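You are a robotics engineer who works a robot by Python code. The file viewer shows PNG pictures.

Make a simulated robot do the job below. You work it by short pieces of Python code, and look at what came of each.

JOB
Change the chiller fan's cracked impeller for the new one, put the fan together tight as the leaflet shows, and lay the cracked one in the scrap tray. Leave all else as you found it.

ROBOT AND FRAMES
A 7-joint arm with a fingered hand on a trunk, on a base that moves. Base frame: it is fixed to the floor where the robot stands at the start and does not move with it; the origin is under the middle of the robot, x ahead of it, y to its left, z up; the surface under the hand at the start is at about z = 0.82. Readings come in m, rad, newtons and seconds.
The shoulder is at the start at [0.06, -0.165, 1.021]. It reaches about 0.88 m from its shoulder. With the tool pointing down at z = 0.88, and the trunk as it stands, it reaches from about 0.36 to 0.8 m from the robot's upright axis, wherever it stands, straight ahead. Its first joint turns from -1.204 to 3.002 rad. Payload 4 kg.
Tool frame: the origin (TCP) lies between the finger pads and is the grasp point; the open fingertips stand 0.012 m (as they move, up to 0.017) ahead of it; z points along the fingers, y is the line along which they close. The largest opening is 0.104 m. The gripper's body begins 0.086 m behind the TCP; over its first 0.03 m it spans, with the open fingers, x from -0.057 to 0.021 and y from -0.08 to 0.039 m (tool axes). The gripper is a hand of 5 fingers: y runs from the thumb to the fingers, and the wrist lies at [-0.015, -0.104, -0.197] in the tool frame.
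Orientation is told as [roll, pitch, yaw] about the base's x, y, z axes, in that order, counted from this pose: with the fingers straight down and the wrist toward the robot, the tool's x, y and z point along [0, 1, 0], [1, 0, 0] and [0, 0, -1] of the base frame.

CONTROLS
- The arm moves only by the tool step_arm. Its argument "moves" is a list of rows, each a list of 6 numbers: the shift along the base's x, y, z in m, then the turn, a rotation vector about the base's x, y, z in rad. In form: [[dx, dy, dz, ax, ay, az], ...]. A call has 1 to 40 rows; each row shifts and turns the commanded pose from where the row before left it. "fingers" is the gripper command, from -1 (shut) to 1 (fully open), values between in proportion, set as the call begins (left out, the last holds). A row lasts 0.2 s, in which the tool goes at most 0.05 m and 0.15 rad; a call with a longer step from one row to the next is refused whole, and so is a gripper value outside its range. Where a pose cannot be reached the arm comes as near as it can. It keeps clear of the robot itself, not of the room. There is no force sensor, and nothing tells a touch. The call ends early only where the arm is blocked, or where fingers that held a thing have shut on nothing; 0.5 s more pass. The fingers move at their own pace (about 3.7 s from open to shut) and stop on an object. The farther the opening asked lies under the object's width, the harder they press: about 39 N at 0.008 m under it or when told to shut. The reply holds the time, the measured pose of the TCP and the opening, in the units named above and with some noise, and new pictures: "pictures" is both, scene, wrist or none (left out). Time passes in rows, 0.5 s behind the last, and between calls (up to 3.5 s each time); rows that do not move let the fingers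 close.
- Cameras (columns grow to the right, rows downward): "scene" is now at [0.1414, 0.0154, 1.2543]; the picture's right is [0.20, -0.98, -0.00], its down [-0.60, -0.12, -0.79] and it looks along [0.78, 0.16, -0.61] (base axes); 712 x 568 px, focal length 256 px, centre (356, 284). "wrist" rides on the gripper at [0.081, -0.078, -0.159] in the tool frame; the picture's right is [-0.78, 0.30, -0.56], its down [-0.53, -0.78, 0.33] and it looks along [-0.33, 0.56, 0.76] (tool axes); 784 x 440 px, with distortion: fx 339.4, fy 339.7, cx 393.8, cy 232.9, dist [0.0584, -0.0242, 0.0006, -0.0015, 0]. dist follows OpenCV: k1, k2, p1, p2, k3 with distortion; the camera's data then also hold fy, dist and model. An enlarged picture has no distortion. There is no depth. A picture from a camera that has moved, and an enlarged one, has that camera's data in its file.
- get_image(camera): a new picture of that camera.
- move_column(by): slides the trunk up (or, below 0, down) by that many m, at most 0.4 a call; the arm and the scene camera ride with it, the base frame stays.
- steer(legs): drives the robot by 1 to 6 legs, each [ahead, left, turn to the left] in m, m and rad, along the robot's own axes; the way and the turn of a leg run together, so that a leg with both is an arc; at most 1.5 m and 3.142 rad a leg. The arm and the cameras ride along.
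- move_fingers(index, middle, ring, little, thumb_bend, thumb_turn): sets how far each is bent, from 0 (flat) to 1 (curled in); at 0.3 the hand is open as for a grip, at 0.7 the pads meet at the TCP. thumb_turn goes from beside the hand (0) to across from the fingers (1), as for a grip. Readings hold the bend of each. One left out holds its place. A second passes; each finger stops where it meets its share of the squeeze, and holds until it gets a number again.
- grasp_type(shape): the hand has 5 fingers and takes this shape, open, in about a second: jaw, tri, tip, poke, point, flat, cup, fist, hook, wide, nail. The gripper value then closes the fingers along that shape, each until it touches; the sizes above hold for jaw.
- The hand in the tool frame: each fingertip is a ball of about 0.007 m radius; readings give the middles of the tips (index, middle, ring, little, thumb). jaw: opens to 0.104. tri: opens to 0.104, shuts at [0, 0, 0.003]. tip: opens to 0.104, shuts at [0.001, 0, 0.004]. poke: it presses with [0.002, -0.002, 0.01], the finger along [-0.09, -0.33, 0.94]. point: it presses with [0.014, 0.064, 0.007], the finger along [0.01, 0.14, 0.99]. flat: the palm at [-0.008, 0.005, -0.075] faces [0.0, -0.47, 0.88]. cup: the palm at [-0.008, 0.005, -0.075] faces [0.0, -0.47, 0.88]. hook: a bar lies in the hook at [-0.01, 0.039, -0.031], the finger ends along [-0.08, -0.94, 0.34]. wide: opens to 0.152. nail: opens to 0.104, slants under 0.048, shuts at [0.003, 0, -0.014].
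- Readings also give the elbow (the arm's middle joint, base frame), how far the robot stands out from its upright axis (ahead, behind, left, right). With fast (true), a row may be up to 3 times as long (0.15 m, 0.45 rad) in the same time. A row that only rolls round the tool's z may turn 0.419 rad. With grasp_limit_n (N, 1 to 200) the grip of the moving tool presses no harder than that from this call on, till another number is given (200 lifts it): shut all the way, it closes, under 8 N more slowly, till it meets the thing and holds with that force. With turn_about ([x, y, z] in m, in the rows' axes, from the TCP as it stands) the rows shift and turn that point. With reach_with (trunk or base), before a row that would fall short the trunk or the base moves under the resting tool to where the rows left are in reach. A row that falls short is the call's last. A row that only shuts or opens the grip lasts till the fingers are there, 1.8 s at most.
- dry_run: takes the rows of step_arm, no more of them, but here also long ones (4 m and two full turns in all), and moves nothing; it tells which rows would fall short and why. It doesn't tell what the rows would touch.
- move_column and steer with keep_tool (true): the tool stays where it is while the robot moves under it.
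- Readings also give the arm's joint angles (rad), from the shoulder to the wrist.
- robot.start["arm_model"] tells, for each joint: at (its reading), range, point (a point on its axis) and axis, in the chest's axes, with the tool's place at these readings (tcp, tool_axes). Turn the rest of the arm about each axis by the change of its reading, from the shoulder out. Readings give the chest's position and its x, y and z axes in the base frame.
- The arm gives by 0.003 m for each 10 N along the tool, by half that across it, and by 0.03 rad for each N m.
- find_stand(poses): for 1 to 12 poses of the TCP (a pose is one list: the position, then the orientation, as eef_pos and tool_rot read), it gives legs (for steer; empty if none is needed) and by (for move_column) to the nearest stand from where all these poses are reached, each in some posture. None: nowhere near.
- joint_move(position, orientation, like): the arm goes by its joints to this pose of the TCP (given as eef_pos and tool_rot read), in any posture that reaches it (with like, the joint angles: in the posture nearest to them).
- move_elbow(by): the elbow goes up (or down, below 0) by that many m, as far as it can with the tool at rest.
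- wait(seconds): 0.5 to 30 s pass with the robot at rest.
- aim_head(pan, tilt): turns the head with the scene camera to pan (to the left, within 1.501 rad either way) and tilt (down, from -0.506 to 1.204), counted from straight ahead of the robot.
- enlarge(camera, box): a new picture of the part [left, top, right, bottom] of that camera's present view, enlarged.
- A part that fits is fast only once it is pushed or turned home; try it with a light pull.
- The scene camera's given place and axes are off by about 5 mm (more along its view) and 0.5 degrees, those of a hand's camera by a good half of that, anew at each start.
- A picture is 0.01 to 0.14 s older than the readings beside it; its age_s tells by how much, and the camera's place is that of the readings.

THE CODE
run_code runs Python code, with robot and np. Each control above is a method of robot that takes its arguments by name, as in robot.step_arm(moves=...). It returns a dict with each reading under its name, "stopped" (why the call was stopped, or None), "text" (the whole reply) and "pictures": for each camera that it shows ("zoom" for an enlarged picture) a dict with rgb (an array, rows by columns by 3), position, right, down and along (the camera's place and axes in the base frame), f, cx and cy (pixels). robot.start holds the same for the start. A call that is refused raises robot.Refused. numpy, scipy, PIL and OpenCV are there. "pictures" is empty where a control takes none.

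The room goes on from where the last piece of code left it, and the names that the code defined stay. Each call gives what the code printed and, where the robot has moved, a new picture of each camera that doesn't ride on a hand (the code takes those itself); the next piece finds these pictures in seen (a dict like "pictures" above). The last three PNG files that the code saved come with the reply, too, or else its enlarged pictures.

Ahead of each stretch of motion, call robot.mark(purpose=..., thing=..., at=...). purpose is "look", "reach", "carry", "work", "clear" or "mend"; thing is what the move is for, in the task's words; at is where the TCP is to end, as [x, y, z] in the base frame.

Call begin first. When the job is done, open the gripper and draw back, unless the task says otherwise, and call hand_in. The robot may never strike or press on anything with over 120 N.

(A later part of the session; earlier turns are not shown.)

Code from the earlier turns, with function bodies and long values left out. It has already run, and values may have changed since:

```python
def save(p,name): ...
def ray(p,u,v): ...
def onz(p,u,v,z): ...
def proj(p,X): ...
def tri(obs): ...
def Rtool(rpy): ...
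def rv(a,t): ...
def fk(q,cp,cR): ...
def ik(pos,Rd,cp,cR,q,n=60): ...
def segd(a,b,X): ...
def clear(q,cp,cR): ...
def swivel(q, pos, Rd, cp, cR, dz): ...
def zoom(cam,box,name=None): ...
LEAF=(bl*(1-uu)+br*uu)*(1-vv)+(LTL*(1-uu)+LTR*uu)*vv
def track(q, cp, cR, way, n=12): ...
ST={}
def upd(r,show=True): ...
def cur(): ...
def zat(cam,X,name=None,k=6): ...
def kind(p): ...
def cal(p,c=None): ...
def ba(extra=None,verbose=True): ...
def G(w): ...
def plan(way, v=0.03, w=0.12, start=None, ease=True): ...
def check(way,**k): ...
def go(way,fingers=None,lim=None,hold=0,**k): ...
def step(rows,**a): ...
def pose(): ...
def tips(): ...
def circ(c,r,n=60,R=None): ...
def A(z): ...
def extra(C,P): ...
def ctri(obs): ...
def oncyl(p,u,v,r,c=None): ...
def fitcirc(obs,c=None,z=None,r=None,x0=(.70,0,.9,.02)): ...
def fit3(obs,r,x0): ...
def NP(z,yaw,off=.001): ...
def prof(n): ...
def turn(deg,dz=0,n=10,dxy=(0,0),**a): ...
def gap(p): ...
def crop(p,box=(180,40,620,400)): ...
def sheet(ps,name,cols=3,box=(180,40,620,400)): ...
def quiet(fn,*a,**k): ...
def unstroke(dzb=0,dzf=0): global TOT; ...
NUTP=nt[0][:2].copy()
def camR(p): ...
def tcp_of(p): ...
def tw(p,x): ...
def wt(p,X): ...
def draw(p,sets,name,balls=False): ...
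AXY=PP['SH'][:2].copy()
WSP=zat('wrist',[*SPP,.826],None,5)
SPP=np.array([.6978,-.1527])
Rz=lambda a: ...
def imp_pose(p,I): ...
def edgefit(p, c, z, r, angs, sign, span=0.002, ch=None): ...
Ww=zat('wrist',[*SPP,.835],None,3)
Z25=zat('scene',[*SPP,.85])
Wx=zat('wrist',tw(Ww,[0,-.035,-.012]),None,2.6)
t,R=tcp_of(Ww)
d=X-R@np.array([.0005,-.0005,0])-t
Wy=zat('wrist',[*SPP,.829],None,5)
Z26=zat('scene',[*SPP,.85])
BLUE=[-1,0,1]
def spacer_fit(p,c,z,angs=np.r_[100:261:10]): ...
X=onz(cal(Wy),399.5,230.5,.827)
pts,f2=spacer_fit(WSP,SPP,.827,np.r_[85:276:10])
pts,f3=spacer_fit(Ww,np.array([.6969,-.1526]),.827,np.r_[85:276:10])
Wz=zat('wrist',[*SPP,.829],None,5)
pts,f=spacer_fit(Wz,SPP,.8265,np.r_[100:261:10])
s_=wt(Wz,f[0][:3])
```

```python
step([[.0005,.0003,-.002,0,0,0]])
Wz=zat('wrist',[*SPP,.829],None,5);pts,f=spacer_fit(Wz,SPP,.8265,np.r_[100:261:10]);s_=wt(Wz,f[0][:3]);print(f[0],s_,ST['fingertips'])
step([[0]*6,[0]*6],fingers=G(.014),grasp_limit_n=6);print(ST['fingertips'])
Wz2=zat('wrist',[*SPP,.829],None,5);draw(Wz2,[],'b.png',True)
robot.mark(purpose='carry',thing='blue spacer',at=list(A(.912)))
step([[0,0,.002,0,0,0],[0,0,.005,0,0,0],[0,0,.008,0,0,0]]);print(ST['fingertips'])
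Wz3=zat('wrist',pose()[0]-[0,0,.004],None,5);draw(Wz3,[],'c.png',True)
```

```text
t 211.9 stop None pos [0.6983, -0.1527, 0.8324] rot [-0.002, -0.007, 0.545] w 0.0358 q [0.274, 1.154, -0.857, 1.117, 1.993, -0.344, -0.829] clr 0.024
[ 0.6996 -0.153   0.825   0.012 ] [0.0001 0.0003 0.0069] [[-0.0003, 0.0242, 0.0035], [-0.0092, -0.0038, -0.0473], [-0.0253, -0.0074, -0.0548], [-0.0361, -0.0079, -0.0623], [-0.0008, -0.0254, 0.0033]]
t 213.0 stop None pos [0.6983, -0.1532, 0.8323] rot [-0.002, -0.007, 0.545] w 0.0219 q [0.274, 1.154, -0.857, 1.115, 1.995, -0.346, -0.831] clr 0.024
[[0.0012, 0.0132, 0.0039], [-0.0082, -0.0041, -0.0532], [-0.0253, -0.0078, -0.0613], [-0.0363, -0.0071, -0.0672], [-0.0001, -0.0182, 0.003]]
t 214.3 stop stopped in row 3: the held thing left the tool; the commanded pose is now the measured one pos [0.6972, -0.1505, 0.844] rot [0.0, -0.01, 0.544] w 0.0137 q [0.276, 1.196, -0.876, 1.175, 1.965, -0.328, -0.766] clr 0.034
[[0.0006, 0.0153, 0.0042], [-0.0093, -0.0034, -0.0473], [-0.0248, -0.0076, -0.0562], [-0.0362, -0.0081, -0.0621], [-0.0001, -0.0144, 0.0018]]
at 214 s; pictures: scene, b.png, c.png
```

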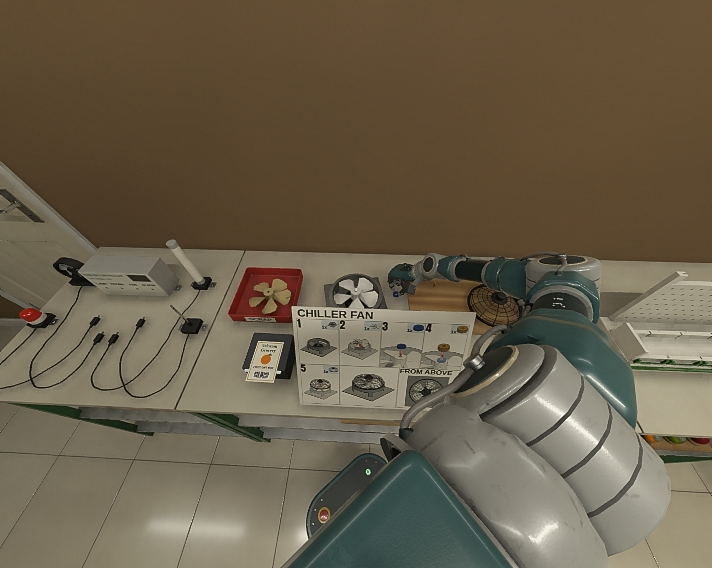

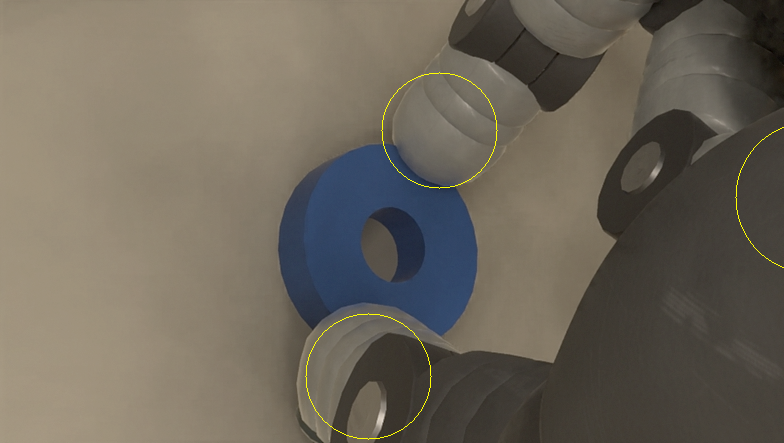

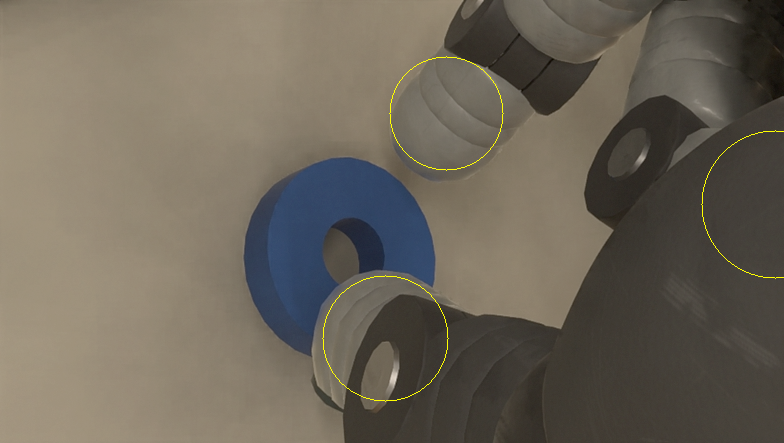

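```python
robot.mark(purpose='mend',thing='blue spacer',at=[*SPP,.8325])
X=onz(cal(Wz3),353.5,254,.8258);pts,f=spacer_fit(Wz3,X[:2],.8258,np.r_[170:281:10]);print(X,wt(Wz3,X),f,wt(Wz3,f[0][:3]),tcp_of(Wz3)[0])
t,R=tcp_of(Wz3)
d=X-R@np.array([.0003,-.0005,0])-t;print(d)
dz=.8322-(t[2]+ST['eef_pos'][2])/2
step([[d[0],d[1],0,0,0,0],[0]*6,[0,0,dz*.2,0,0,0],[0,0,dz*.35,0,0,0],[0,0,dz*.3,0,0,0],[0,0,dz*.15,0,0,0]],fingers=G(.033))
Wz=zat('wrist',[*SPP,.829],None,5);pts,f=spacer_fit(Wz,X[:2],.8258,np.r_[100:261:10]);s_=wt(Wz,f[0][:3]);print(f,s_,ST['fingertips'],tcp_of(Wz)[0])
draw(Wz,[],'a.png',True)
```

```text
[ 0.6985 -0.1521  0.8258] [-0.0004 -0.0008  0.0173] (array([ 0.6983, -0.152 ,  0.8261,  0.012 ]), array([-0. , -0. , -0. ,  0.1, -0. , -0. , -0. ,  0. ,  0. , -0. , -0. ,  0. ])) [-0.0002 -0.0009  0.017 ] [ 0.6989 -0.1514  0.8431]
[ 0.0002 -0.0007 -0.0173]
t 216.4 stop None pos [0.6989, -0.1533, 0.8316] rot [0.0, -0.01, 0.544] w 0.0328 q [0.262, 1.161, -0.852, 1.133, 1.986, -0.337, -0.817] clr 0.025
(array([ 0.6979, -0.1522,  0.8271,  0.012 ]), array([-0. , -0. ,  0. , -0. , -0. , -0. ,  0.1,  0. , -0. , -0. ,  0. ,  0. , -0.1, -0.1,  0. ,  0. ,  0. ])) [0.0002 0.0003 0.0071] [[-0.0003, 0.0235, 0.004], [-0.0093, -0.003, -0.0473], [-0.0248, -0.0076, -0.0562], [-0.0372, -0.0077, -0.0622], [0.0003, -0.024, 0.0031]] [ 0.6977 -0.1525  0.8342]
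at 216 s; pictures: scene, a.png
```

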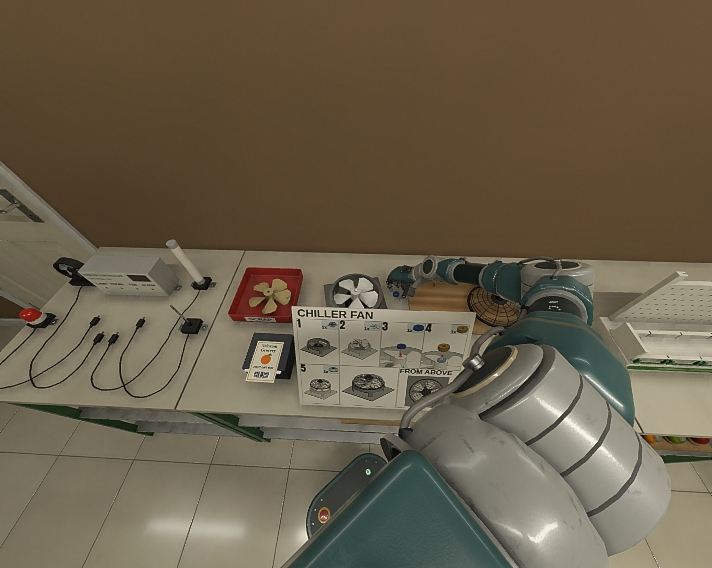

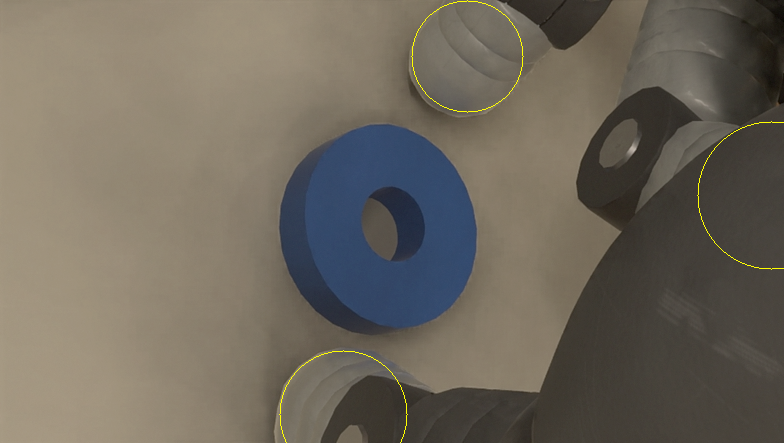

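```python
k=ctri([(Z25,426,313),(Wx,363,280)]);print('knuckle',k,wt(Wx,k[0]))
t,R=tcp_of(Wx);o,d=ray(cal(Wx),363,280);o=(o-t)@R;d=d@R
for xx in(.009,.011,.013):print(o+d*(xx-o[0])/d[0])
e1,e2=onz(cal(Wx),100,412,.826),onz(cal(Wx),330,318,.826);print('edge',e1,e2,wt(Wx,e1),wt(Wx,e2))
p1=zoom('scene',[340,255,459,350]);draw(p1,[],'a.png')
q,cp,cR=cur()
for yaw in(31,24,18):
  for dz in(0,.02,.04):
    qq=swivel(q,np.array(ST['eef_pos']),Rtool(ST['tool_rot']),cp,cR,dz)
    qq,res=track(qq,cp,cR,[(ST['eef_pos'],31),([*SPP,.814],yaw)]);print(yaw,dz,qq,{k:round(v,3) for k,v in clear(qq,cp,cR).items()})
p,R,P,A_=fk(q,cp,cR);dd=P[5]-P[3];tt=np.clip((LEAF-P[3])@dd/(dd@dd),0,1);D=np.linalg.norm(LEAF-P[3]-tt[:,None]*dd,axis=1);i=D.argmin();print(tt[i],D[i],LEAF[i])
p2=zat('scene',P[3]+tt[i]*dd,None,3);draw(p2,[[P[3]+s*dd for s in np.linspace(0,1,11)],[LEAF[i]]],'b.png');print(p2['f']/((P[3]+tt[i]*dd-p2['position'])@p2['along']))
```

```text
knuckle (array([ 0.6512, -0.1704,  0.8705]), [0.00042425876019452945, 0.0004242587601942767]) [ 0.0101 -0.0498 -0.0245]
[ 0.009  -0.0488 -0.022 ]
[ 0.011  -0.0497 -0.0257]
[ 0.013  -0.0505 -0.0294]
edge [ 0.6174 -0.17    0.826 ] [ 0.6619 -0.1864  0.826 ] [ 0.0279 -0.0787  0.0198] [-0.0092 -0.0491  0.02  ]
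31 0 [ 0.2718  1.0912 -0.8286  1.0387  2.0007 -0.3644 -0.8883] {'up': 0.084, 'fore': 0.01, 'wr': 0.137, 'cam': 0.134}
31 0.02 [ 0.4004  1.132  -1.0714  1.0387  2.2377 -0.301  -1.0066] {'up': 0.092, 'fore': 0.022, 'wr': 0.141, 'cam': 0.134}
31 0.04 [ 0.5272  1.1536 -1.2903  1.0386  2.4888 -0.2585 -1.1621] {'up': 0.1, 'fore': 0.031, 'wr': 0.147, 'cam': 0.134}
24 0 [ 0.3369  1.1342 -0.9915  1.0983  1.8546 -0.2362 -0.5569] {'up': 0.094, 'fore': 0.015, 'wr': 0.121, 'cam': 0.134}
24 0.02 [ 0.5023  1.1661 -1.2697  1.0984  2.1405 -0.1639 -0.7216] {'up': 0.103, 'fore': 0.027, 'wr': 0.126, 'cam': 0.134}
24 0.04 [ 0.6209  1.1758 -1.4596  1.0982  2.4505 -0.1261 -0.9554] {'up': 0.11, 'fore': 0.034, 'wr': 0.135, 'cam': 0.134}
18 0 [ 0.4503  1.1674 -1.1984  1.1436  1.4685 -0.1451  0.0054] {'up': 0.103, 'fore': 0.021, 'wr': 0.105, 'cam': 0.135}
18 0.02 [ 0.7995  1.1813 -1.7407  1.1436  2.0486 -0.0018 -0.3603] {'up': 0.121, 'fore': 0.04, 'wr': 0.112, 'cam': 0.135}
18 0.04 [ 0.8033  1.1811 -1.7465  1.1442  2.4587 -0.     -0.7682] {'up': 0.121, 'fore': 0.04, 'wr': 0.124, 'cam': 0.135}
0.4588791451944526 0.07457548161315387 [ 0.432  -0.2094  1.088 ]
1342.8838568635365
at 216 s; pictures: a.png, b.png
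```

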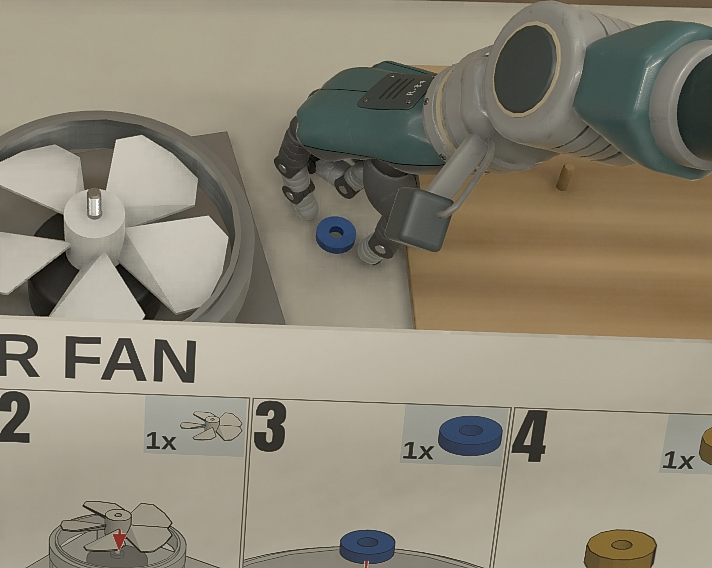

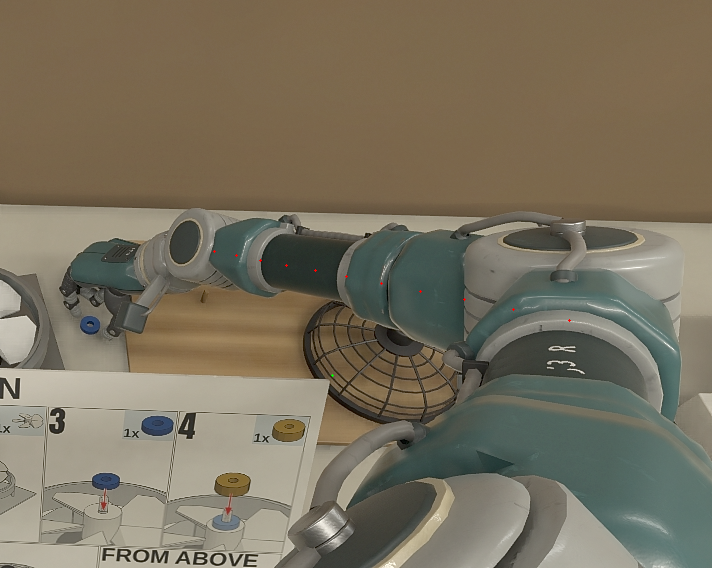

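```python
t,R=tcp_of(Wz)
d=R@np.array([.0002-.0025,.0003+.0007,0]);print(d)
step([[0,0,.006,0,0,0],[d[0],d[1],.007,0,0,0]])
upd(robot.grasp_type(shape='nail'))
step([[0,0,-.0005,0,0,0]]*8+[[0,0,-.002,0,0,0]]*3+[[0,0,-.004,0,0,0]]*3+[[0,0,-.002,0,0,0]],fingers=G(.034),grasp_limit_n=10);print(ST['fingertips'])
Wz=zat('wrist',[*SPP,.829],None,5);pts,f=spacer_fit(Wz,np.array([.6983,-.1522]),.8262,np.r_[100:261:10]);s_=wt(Wz,f[0][:3]);print(f,s_,tcp_of(Wz)[0])
draw(Wz,[],'a.png',True)
Z26=zat('scene',[*SPP,.85]);draw(Z26,[],'c.png')
```

```text
[ 0.002  -0.0015  0.    ]
t 217.1 stop None pos [0.6987, -0.1531, 0.846] rot [0.0, -0.01, 0.544] w 0.0326 q [0.274, 1.196, -0.864, 1.169, 1.963, -0.339, -0.768] clr 0.035
t 218.0 stop None pos [0.6989, -0.1529, 0.8459] rot [0.0, -0.01, 0.544] w 0.0983 q [0.274, 1.196, -0.864, 1.169, 1.963, -0.339, -0.77] clr 0.035
t 222.7 stop None pos [0.7007, -0.1532, 0.821] rot [0.002, -0.01, 0.544] w 0.0336 q [0.255, 1.117, -0.813, 1.077, 1.995, -0.358, -0.871] clr 0.016
[[0.002, 0.0244, -0.0136], [-0.0093, -0.003, -0.0473], [-0.0255, -0.0074, -0.0554], [-0.0359, -0.0077, -0.0619], [0.0014, -0.0246, -0.0142]]
(array([ 0.6982, -0.1521,  0.826 ,  0.012 ]), array([-0. ,  0. ,  0. , -0. ,  0. ,  0. ,  0. ,  0. , -0.1,  0. , -0. ,  0. , -0. , -0. ,  0. ,  0. , -0. ])) [ 0.0022 -0.0012 -0.0041] [ 0.7004 -0.1533  0.822 ]
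at 223 s; pictures: scene, a.png, c.png
```

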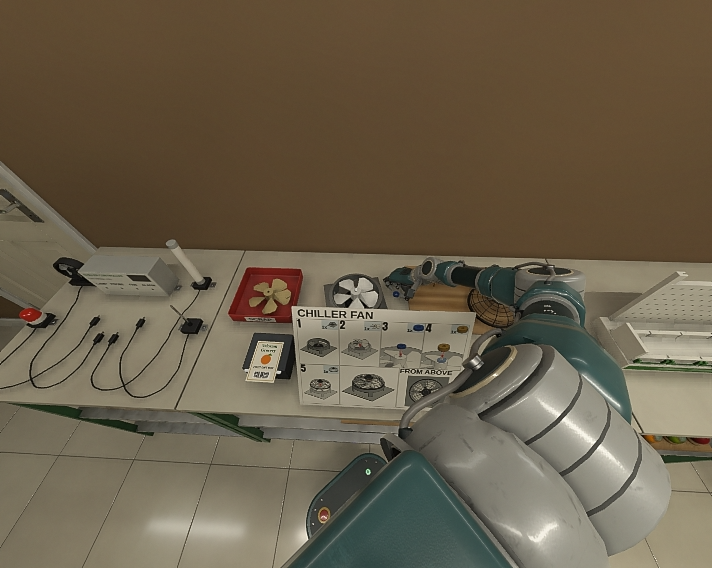

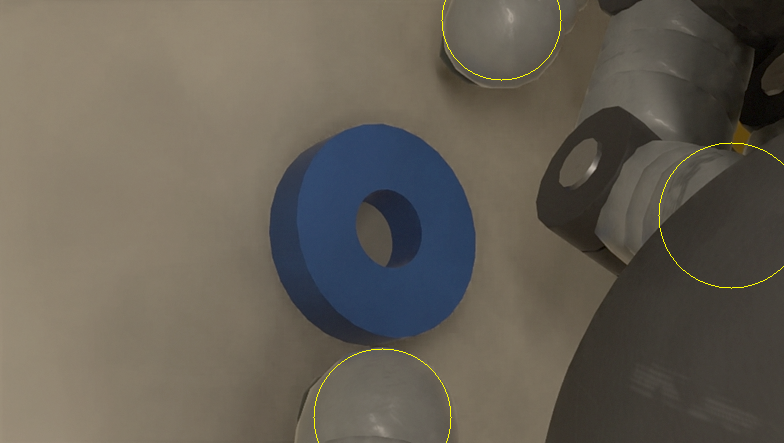

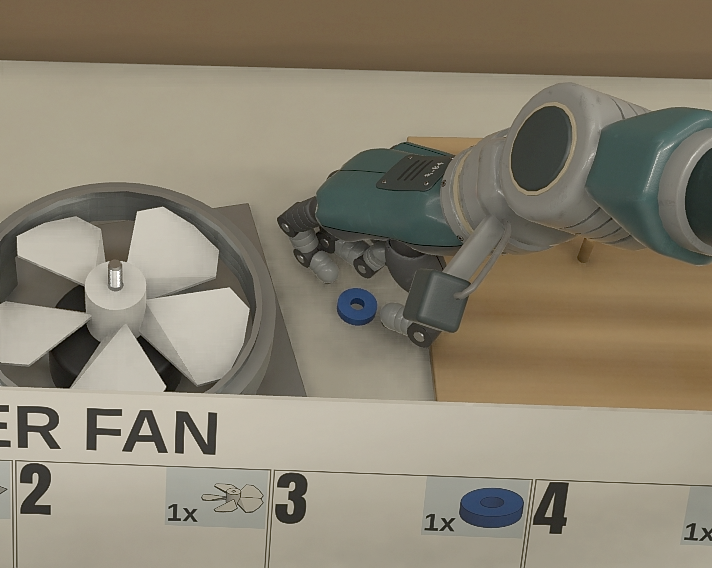

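```python
step([[-.0005,-.0003,-.004,0,0,0],[0,0,-.0025,0,0,0],[0,0,-.0012,0,0,0]])
Wz=zat('wrist',[*SPP,.829],None,5);pts,f=spacer_fit(Wz,np.array([.6983,-.1522]),.8262,np.r_[130:261:10]);s_=wt(Wz,f[0][:3]);print(f[0],s_,ST['fingertips'])
draw(Wz,[],'a.png',True)
step([[0]*6]*3,fingers=-1,grasp_limit_n=5);print(ST['fingertips'])
Wz2=zat('wrist',[*SPP,.829],None,5);draw(Wz2,[],'b.png',True)
```

```text
t 223.7 stop None pos [0.7003, -0.1552, 0.8156] rot [-0.001, -0.005, 0.542] w 0.0346 q [0.257, 1.096, -0.805, 1.045, 1.997, -0.37, -0.894] clr 0.011
[ 0.6973 -0.1515  0.8259  0.012 ] [ 0.0035 -0.0013 -0.0105] [[0.002, 0.0244, -0.0136], [-0.0093, -0.003, -0.0473], [-0.0255, -0.0074, -0.0554], [-0.0359, -0.0077, -0.0619], [0.0017, -0.0249, -0.0152]]
t 225.6 stop None pos [0.6987, -0.1537, 0.8143] rot [0.001, -0.009, 0.542] w 0.017 q [0.25, 1.093, -0.796, 1.044, 2.004, -0.368, -0.908] clr 0.010
[[0.0033, 0.0156, -0.014], [-0.0086, -0.0023, -0.0541], [-0.0244, -0.0068, -0.0629], [-0.0366, -0.0075, -0.0682], [0.0029, -0.0167, -0.0147]]
at 226 s; pictures: scene, a.png, b.png
```

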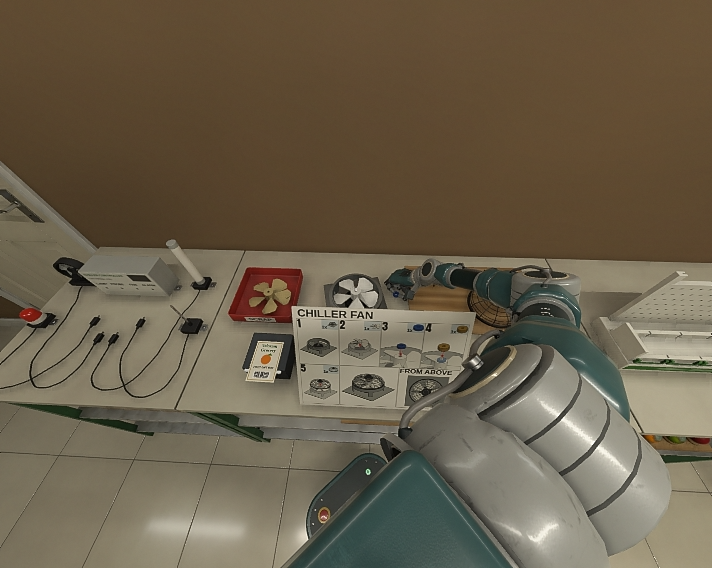

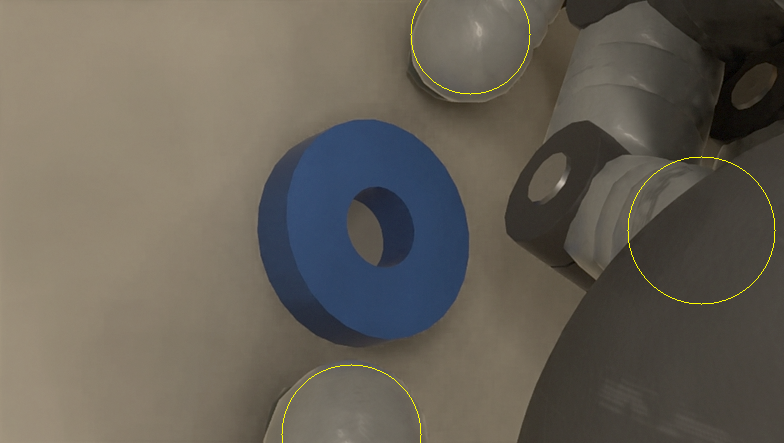

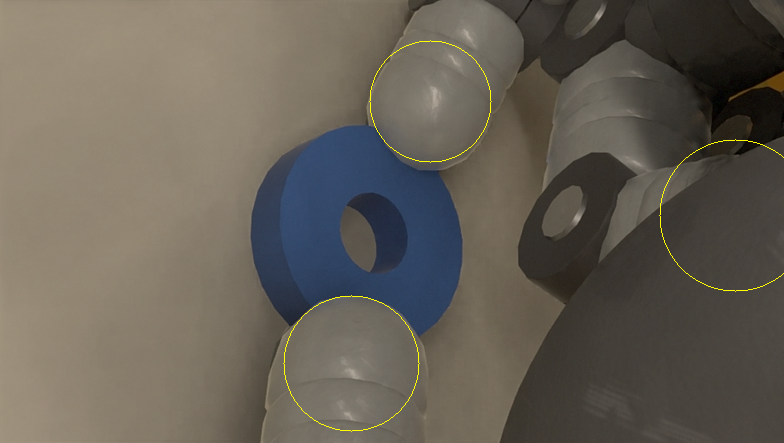

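```python
robot.mark(purpose='carry',thing='blue spacer',at=list(A(.896)))
step([[0]*6,[0,0,.004,0,0,0],[0,0,.008,0,0,0],[0,0,.008,0,0,0]]);print(ST['fingertips'])
Wz3=zat('wrist',pose()[0]+[0,0,.012],None,5);draw(Wz3,[],'c.png',True)
Z26=zat('scene',[*SPP,.85]);draw(Z26,[],'b.png')
```

```text
t 226.8 stop None pos [0.6996, -0.1542, 0.832] rot [0.001, -0.009, 0.542] w 0.0171 q [0.251, 1.154, -0.82, 1.124, 1.972, -0.353, -0.82] clr 0.025
[[0.0033, 0.0156, -0.014], [-0.0098, -0.003, -0.0569], [-0.025, -0.0053, -0.0639], [-0.0358, -0.006, -0.0697], [0.0029, -0.0167, -0.0147]]
at 227 s; pictures: scene, c.png, b.png
```

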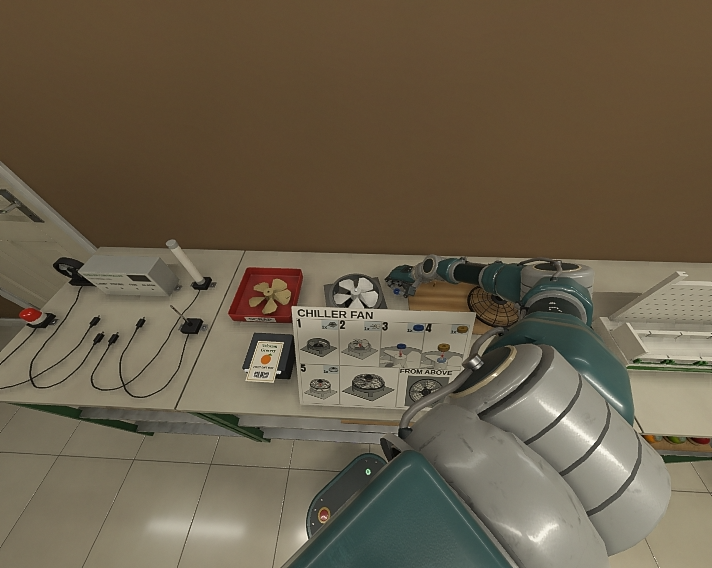

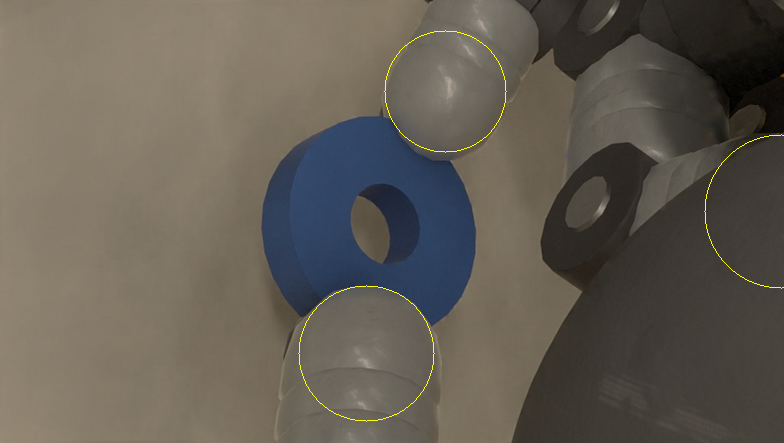

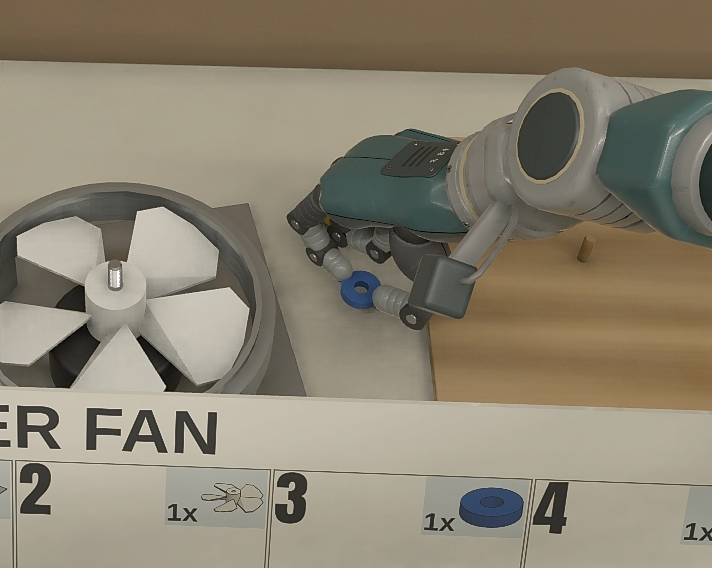

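```python
def held_spacer(name=None):
    t,R=pose();p=zat('wrist',t+R@np.array([.003,0,-.003]),None,5)
    c=tw(p,[.0035,-.0015,-.0108]);pts,f=spacer_fit(p,c[:2],c[2],np.r_[130:201:8,255:276:8]);
    if name:draw(p,[circ(f[0][:3],.012,30),circ(f[0][:3],.0044,16),circ(A(.918),.003,12)],name)
    return p,f
p,f=held_spacer();s0=wt(p,f[0][:3]);print(f,s0)
go([([.6996,-.154,.89],33),([.6996,-.135,.922],37)],v=.018)
p,f=held_spacer();s1=wt(p,f[0][:3]);print(f,s1)
if np.linalg.norm(s1-s0)<.002:
    tgt=A(.930)-Rtool([0,0,np.radians(56)])@np.array([s1[0],s1[1],0])
    go([([.70,-.06,.935],49),(tgt,56)],v=.02)
    WS1,f=held_spacer('a.png');print(f,wt(WS1,f[0][:3]))
    Z27=zat('scene',A(.93));draw(Z27,[],'b.png')
```

```text
(array([ 0.6985, -0.1526,  0.8433,  0.012 ]), array([-0. ,  0. , -0.1, -0. ,  0.1,  0. , -0. ,  0. , -0. , -0. , -0. ,  0. ])) [ 0.0028 -0.0002 -0.0101]
t 228.7 stop None pos [0.6975, -0.1334, 0.9236] rot [-0.002, 0.004, 0.65] w 0.0171 q [0.305, 1.36, -0.841, 1.395, 1.854, -0.431, -0.616] clr 0.085
(array([ 0.6959, -0.1318,  0.9341,  0.012 ]), array([-0. , -0. , -0. ,  0. ,  0. ,  0. ,  0. , -0. , -0.1, -0. , -0. ,  0. ])) [ 0.0033 -0.0008 -0.0109]
t 230.8 stop None pos [0.7044, -0.0038, 0.9287] rot [-0.002, -0.002, 0.975] w 0.0171 q [0.532, 1.164, -0.906, 1.435, 1.644, -0.637, -0.648] clr 0.063
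(array([ 0.7016, -0.003 ,  0.9391,  0.012 ]), array([-0. , -0. ,  0. ,  0. , -0. ,  0.1,  0. , -0. , -0.1, -0. , -0. ,  0. ])) [ 0.0027 -0.0001 -0.0099]
at 231 s; pictures: scene, a.png, b.png
```

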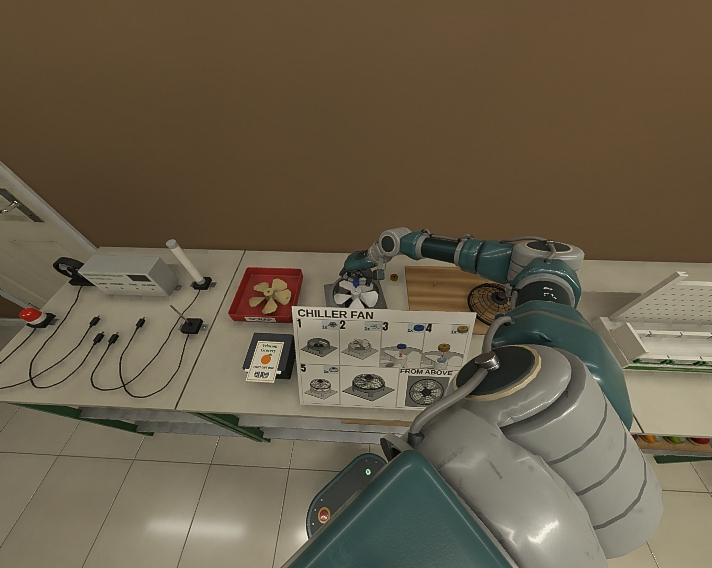

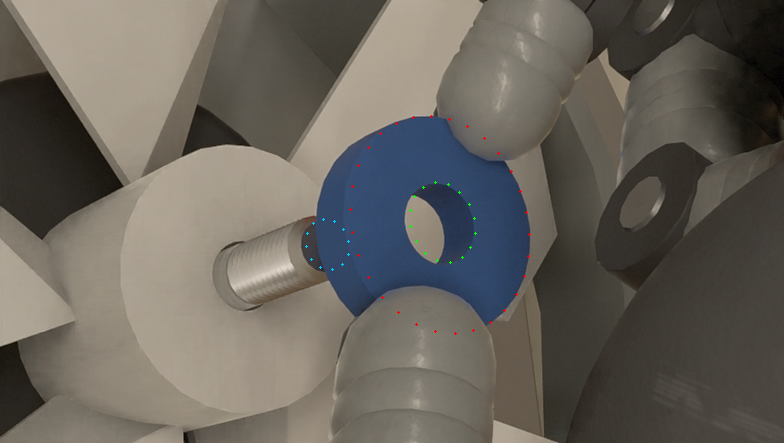

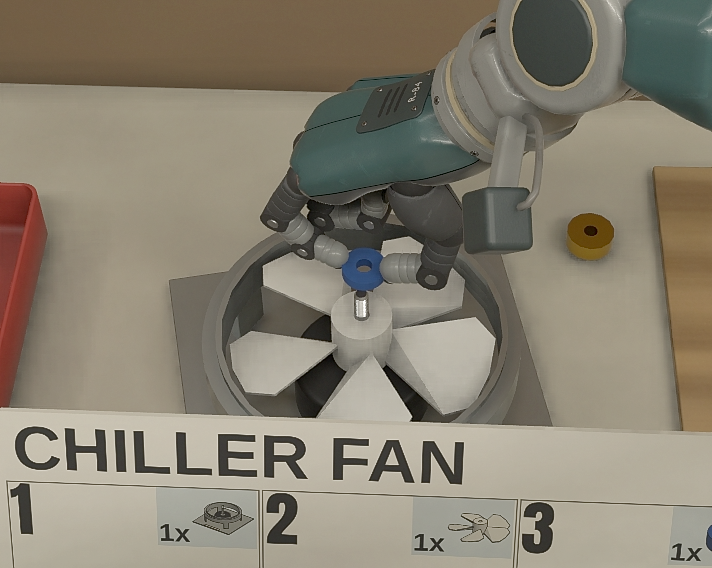

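```python
top=[(345,215),(355,165),(385,127),(420,116),(527,205),(530,240),(522,285),(500,316),(362,275)]
f3_=fit3([(WS1,top)],.012,[.70,0,.939,0,0,.012]);print(f3_,wt(WS1,f3_[0][:3]))
def hubfit(p,z=.90,angs=np.r_[-110:-70:8,-40:50:10,70:111:10],free=True):
    pts=edgefit(p,AXY,z,.017,angs,0,span=.0025)
    f=fitcirc([(p,pts)],r=.017,z=None if free else z)
    keep=[q for q,e in zip(pts,f[1]) if abs(e)<max(.25,2*np.median(np.abs(f[1])))]
    return fitcirc([(p,keep)],r=.017,z=None if free else z)
print(hubfit(WS1));hb=hubfit(WS1,free=False);print(hb)
sh=onz(cal(WS1),324,243,.918);print('shaft',sh)
zs=tw(WS1,[.003,-.001,-.0108])[2];sp=onz(cal(WS1),440,223.5,zs);print('spacer',sp,wt(WS1,sp))
print('scene',onz(cal(Z27),364,266,zs),onz(cal(Z27),361,294,.918))
SHOFF=sh[:2]-hb[0][:2];SPT=wt(WS1,sp)
n=np.r_[f3_[0][3:5],1];SPB=wt(WS1,sp-.006*n);print(SPB)
d=sh-tw(WS1,SPB);d[2]+=.003;print(d)
step([[d[0]*.6,d[1]*.6,d[2]*.35,0,0,0],[d[0]*.4,d[1]*.4,d[2]*.35,0,0,0],[0,0,d[2]*.2,0,0,0],[0,0,d[2]*.1,0,0,0]])
WS2,f=held_spacer('a.png');print(f[0],wt(WS2,f[0][:3]))
hb=hubfit(WS2,angs=np.r_[-100:-70:8,-40:50:10,62:80:8],free=False);print(hb,'err',hb[0][:2]+SHOFF-tw(WS2,SPB)[:2],tw(WS2,SPB))
Z28=zat('scene',A(.93));draw(Z28,[],'b.png')
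```

```text
(array([ 0.7004, -0.0032,  0.9404, -0.035 ,  0.0003,  0.012 ]), array([ 0.1, -0.1,  0.1, -0. ,  0.1, -0.1,  0. ,  0. , -0. ])) [ 0.0036 -0.001  -0.0112]
(array([ 0.699 , -0.0014,  0.899 ,  0.017 ]), array([ 0. , -0. , -0. ,  0.1, -0. , -0. , -0. , -0. ,  0. ,  0. ,  0.1, -0. , -0. , -0.1,  0. , -0. , -0. ,  0. ,  0. ]))
(array([ 0.6985, -0.0015,  0.9   ,  0.017 ]), array([-0.1, -0.1, -0.1, -0. , -0.1, -0. , -0. , -0. ,  0. ,  0. ,  0. , -0. , -0. , -0.1, -0. , -0.1, -0.1, -0.1, -0.1]))
shaft [ 0.6996 -0.001   0.918 ]
spacer [ 0.7006 -0.0033  0.94  ] [ 0.0034 -0.0009 -0.0108]
scene [ 0.7012 -0.0033  0.94  ] [ 0.6998 -0.001   0.918 ]
[ 0.0033 -0.0008 -0.0048]
[-0.0012  0.0022 -0.013 ]
t 231.8 stop None pos [0.7027, 0.0004, 0.917] rot [-0.002, -0.004, 0.975] w 0.0171 q [0.52, 1.14, -0.909, 1.41, 1.639, -0.62, -0.663] clr 0.062
[ 0.7006 -0.0005  0.9266  0.012 ] [ 0.0028 -0.0002 -0.0101]
(array([ 0.6993, -0.0015,  0.9   ,  0.017 ]), array([-0. , -0.1, -0. , -0. ,  0. , -0. ,  0. ,  0.1,  0. , -0. , -0. , -0.1, -0.1])) err [ 0.0004 -0.0003] [ 0.7    -0.0007  0.9212]
at 232 s; pictures: scene, a.png, b.png
```

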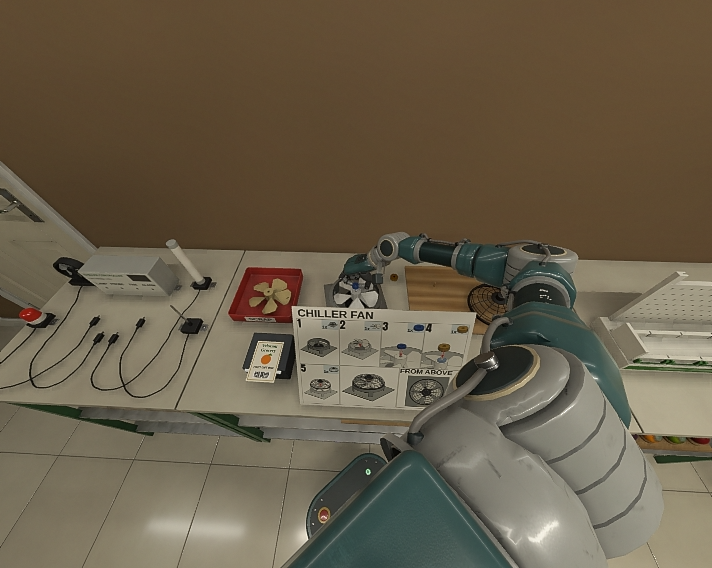

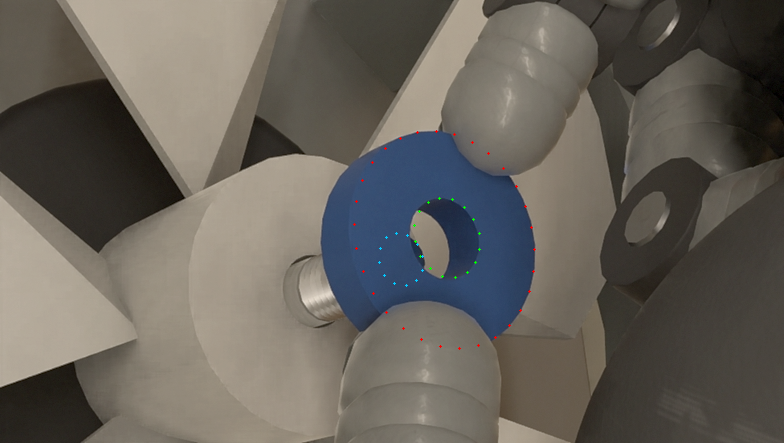

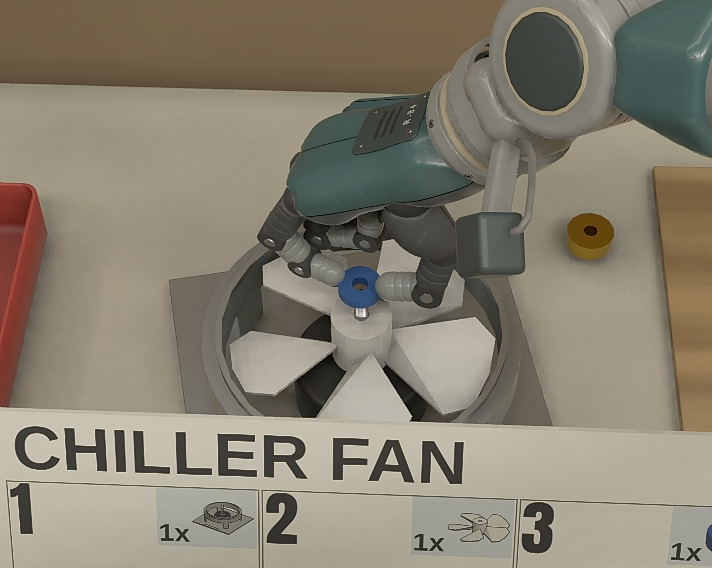

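```python
robot.mark(purpose='work',thing='blue spacer',at=list(A(.896)))
step([[.0002,-.0003,-.002,0,0,0]]+[[0,0,-.002,0,0,0]]*3)
WS3,f=held_spacer('a.png');print(f[0],wt(WS3,f[0][:3]))
```

```text
t 232.9 stop None pos [0.7041, -0.0021, 0.9082] rot [0.0, -0.006, 0.974] w 0.0171 q [0.511, 1.124, -0.908, 1.388, 1.648, -0.613, -0.686] clr 0.062
[0.7029 0.0004 0.9183 0.012 ] [ 0.0027 -0.     -0.0098]
at 233 s; pictures: scene, a.png
```

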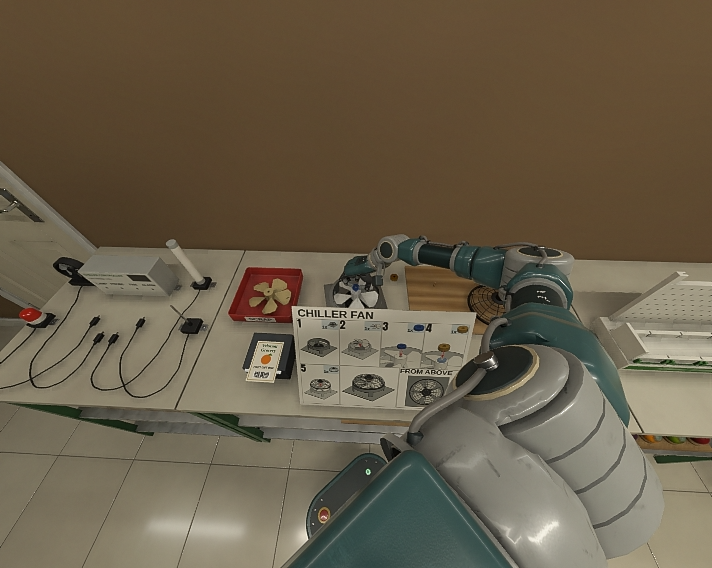

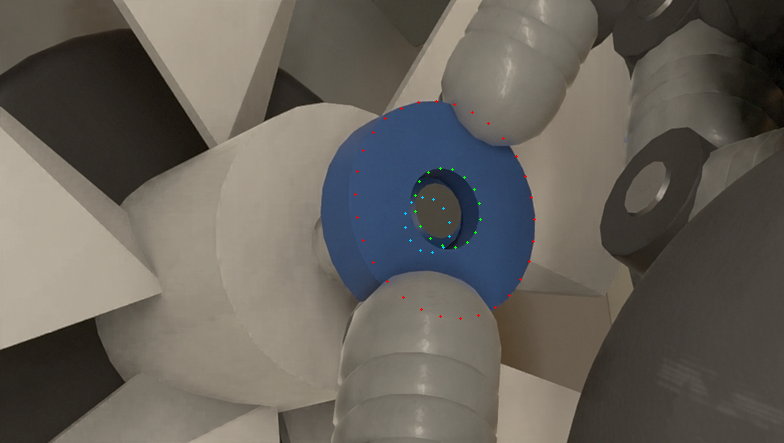

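```python
step([[-.0003,0,-.003,0,0,0],[0,0,-.004,0,0,0],[0,0,-.0035,0,0,0],[0,0,-.002,0,0,0]])
robot.mark(purpose='clear',thing='blue spacer',at=list(A(.94)))
step([[0]*6]*2,fingers=G(.042),grasp_limit_n=18);print(ST['fingertips'])
WS4=zat('wrist',A(.906),None,5);draw(WS4,[],'a.png')
robot.mark(purpose='reach',thing='nut',at=[*NUTP,.833])
NUTP=onz(cal(Z27),591,231,.8335)[:2]*.5+NUTP*.5;print(NUTP)
p0=pose()[0]
go([([p0[0],p0[1],.935],55),([.725,-.075,.945],44),([.762,-.16,.91],32),([*NUTP,.885],30)],v=.03)
upd(robot.grasp_type(shape='tri'))
go([([*NUTP,.842],30)],v=.005,fingers=G(.042));print(ST['fingertips'])
WN3=zat('wrist',[*NUTP,.83],None,5);draw(WN3,[circ([*NUTP,.8335],.015,24)],'b.png',True)
Z29=zat('scene',[.72,-.08,.87]);draw(Z29,[],'c.png')
```

```text
t 234.0 stop None pos [0.7021, -0.0005, 0.8961] rot [0.001, -0.002, 0.976] w 0.0171 q [0.501, 1.103, -0.906, 1.36, 1.653, -0.602, -0.71] clr 0.055
t 235.5 stop None pos [0.7022, -0.0, 0.8962] rot [-0.001, -0.004, 0.976] w 0.0413 q [0.501, 1.101, -0.908, 1.36, 1.651, -0.602, -0.71] clr 0.054
[[0.0024, 0.0277, -0.0152], [-0.0096, -0.004, -0.0474], [-0.0257, -0.007, -0.0549], [-0.0369, -0.0061, -0.0629], [0.002, -0.0285, -0.0146]]
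[ 0.7676 -0.1716]
t 238.0 stop None pos [0.769, -0.1729, 0.8856] rot [0.005, 0.004, 0.529] w 0.0416 q [0.48, 1.089, -0.773, 0.899, 1.874, -0.606, -0.829] clr 0.060
t 238.9 stop None pos [0.7691, -0.173, 0.8856] rot [0.003, 0.004, 0.529] w 0.0957 q [0.48, 1.089, -0.775, 0.901, 1.873, -0.604, -0.827] clr 0.060
t 242.1 stop None pos [0.7664, -0.1712, 0.8415] rot [0.0, -0.001, 0.52] w 0.0427 q [0.485, 0.988, -0.784, 0.756, 1.948, -0.571, -0.97] clr 0.032
[[0.0084, 0.0281, 0.0038], [-0.0089, 0.0272, 0.0034], [-0.0257, -0.007, -0.0548], [-0.0359, -0.0078, -0.0622], [0.0003, -0.0293, 0.0039]]
at 242 s; pictures: scene, a.png, b.png, c.png
```

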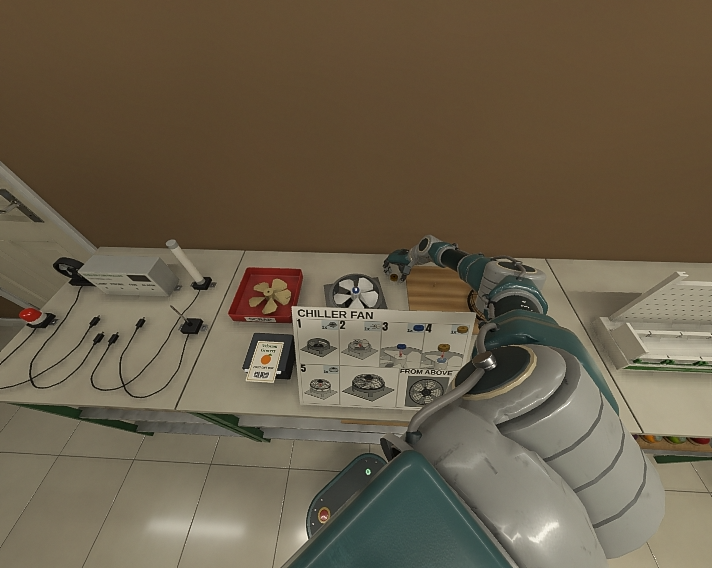

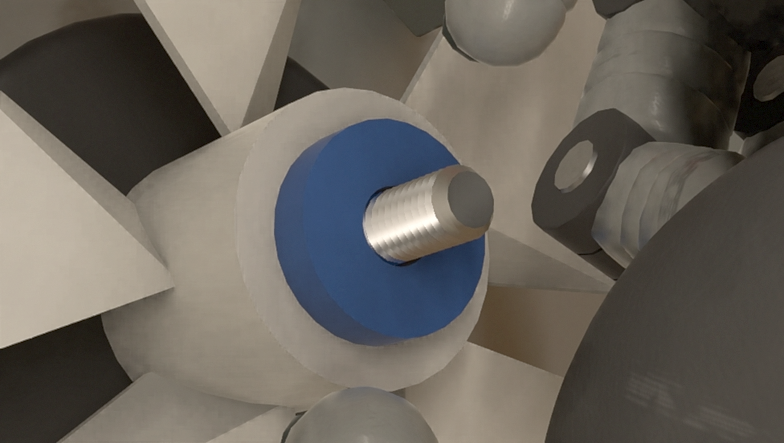

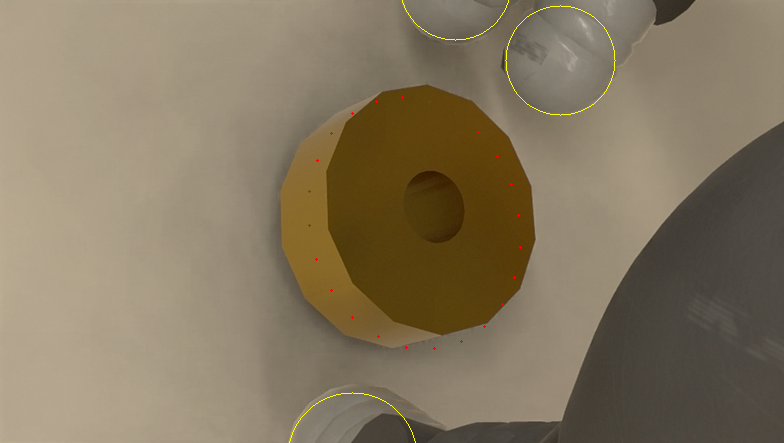

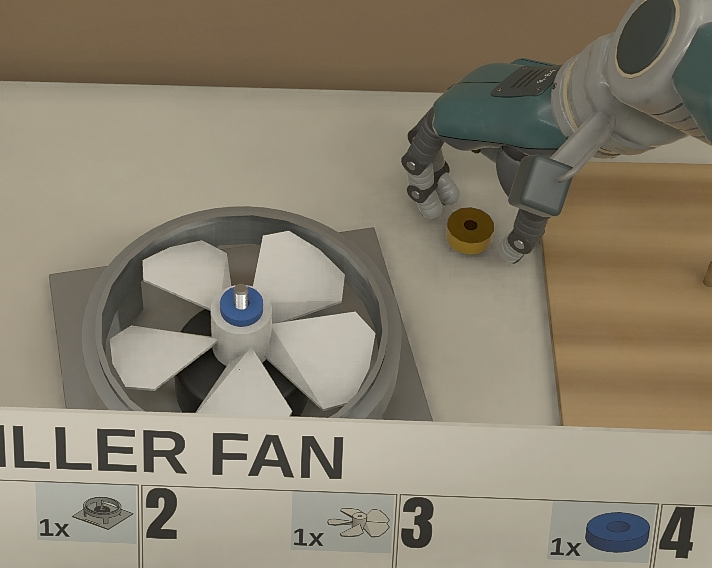

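```python
V=[(383,92),(427,85),(472,101),(509,137),(531,186),(536,240),(520,289),(487,323),(442,335),(394,321),(353,283),(328,229),(327,171),(346,122)]
nt=fitcirc([(WN3,V)],r=.015,x0=(*NUTP,.83,.015));print(nt,wt(WN3,nt[0][:3]),tcp_of(WN3)[0])
print(fit3([(WN3,V)],.015,[*nt[0][:3],0,0,.015]))
t,R=tcp_of(WN3)
d=nt[0][:3]-R@np.array([0,.0005,0])-t;d[2]=.8328-(t[2]+ST['eef_pos'][2])/2;print(d)
step([[d[0],d[1],d[2]*.5,0,0,0],[0,0,d[2]*.35,0,0,0],[0,0,d[2]*.15,0,0,0]])
step([[0]*6]*2,fingers=G(.019),grasp_limit_n=15);print(ST['fingertips'])
WN4=zat('wrist',[*NUTP,.83],None,5);draw(WN4,[],'a.png',True)
robot.mark(purpose='carry',thing='nut',at=list(A(.925)))
step([[0,0,.002,0,0,0],[0,0,.006,0,0,0],[0,0,.012,0,0,0]]);print(ST['fingertips'])
WN5=zat('wrist',pose()[0]-[0,0,.004],None,5);draw(WN5,[],'b.png',True)
```

```text
(array([ 0.7693, -0.1712,  0.8353,  0.015 ]), array([-0.1, -0.1, -0. ,  0. , -0. ,  0.1,  0. , -0. , -0. , -0.1, -0. ,  0.1, -0. ,  0.1])) [-0.0011  0.0027  0.0077] [ 0.7665 -0.1716  0.843 ]
(array([ 0.7696, -0.1713,  0.8349, -0.0045,  0.0099,  0.015 ]), array([-0. , -0. ,  0. ,  0. , -0.1,  0. , -0. ,  0. ,  0. , -0. , -0. ,  0.1, -0.1,  0. ]))
[ 0.0025  0.0002 -0.0095]
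t 242.9 stop None pos [0.7696, -0.1706, 0.8335] rot [0.0, -0.001, 0.52] w 0.0427 q [0.506, 0.942, -0.764, 0.677, 1.957, -0.592, -1.031] clr 0.025
t 244.4 stop None pos [0.7694, -0.1708, 0.8333] rot [0.0, -0.001, 0.52] w 0.0251 q [0.506, 0.944, -0.764, 0.679, 1.955, -0.59, -1.031] clr 0.026
[[0.0093, 0.0186, 0.0033], [-0.0093, 0.0184, 0.0029], [-0.0245, -0.007, -0.0618], [-0.0358, -0.0083, -0.0692], [0.0015, -0.0184, 0.002]]
t 245.6 stop None pos [0.7694, -0.1705, 0.8527] rot [-0.001, 0.001, 0.52] w 0.025 q [0.492, 1.007, -0.784, 0.78, 1.925, -0.579, -0.935] clr 0.038
[[0.0093, 0.0186, 0.0033], [-0.0093, 0.0184, 0.0029], [-0.025, -0.0043, -0.0651], [-0.0375, -0.0059, -0.0699], [0.0002, -0.0174, 0.0015]]
at 246 s; pictures: scene, a.png, b.png
```

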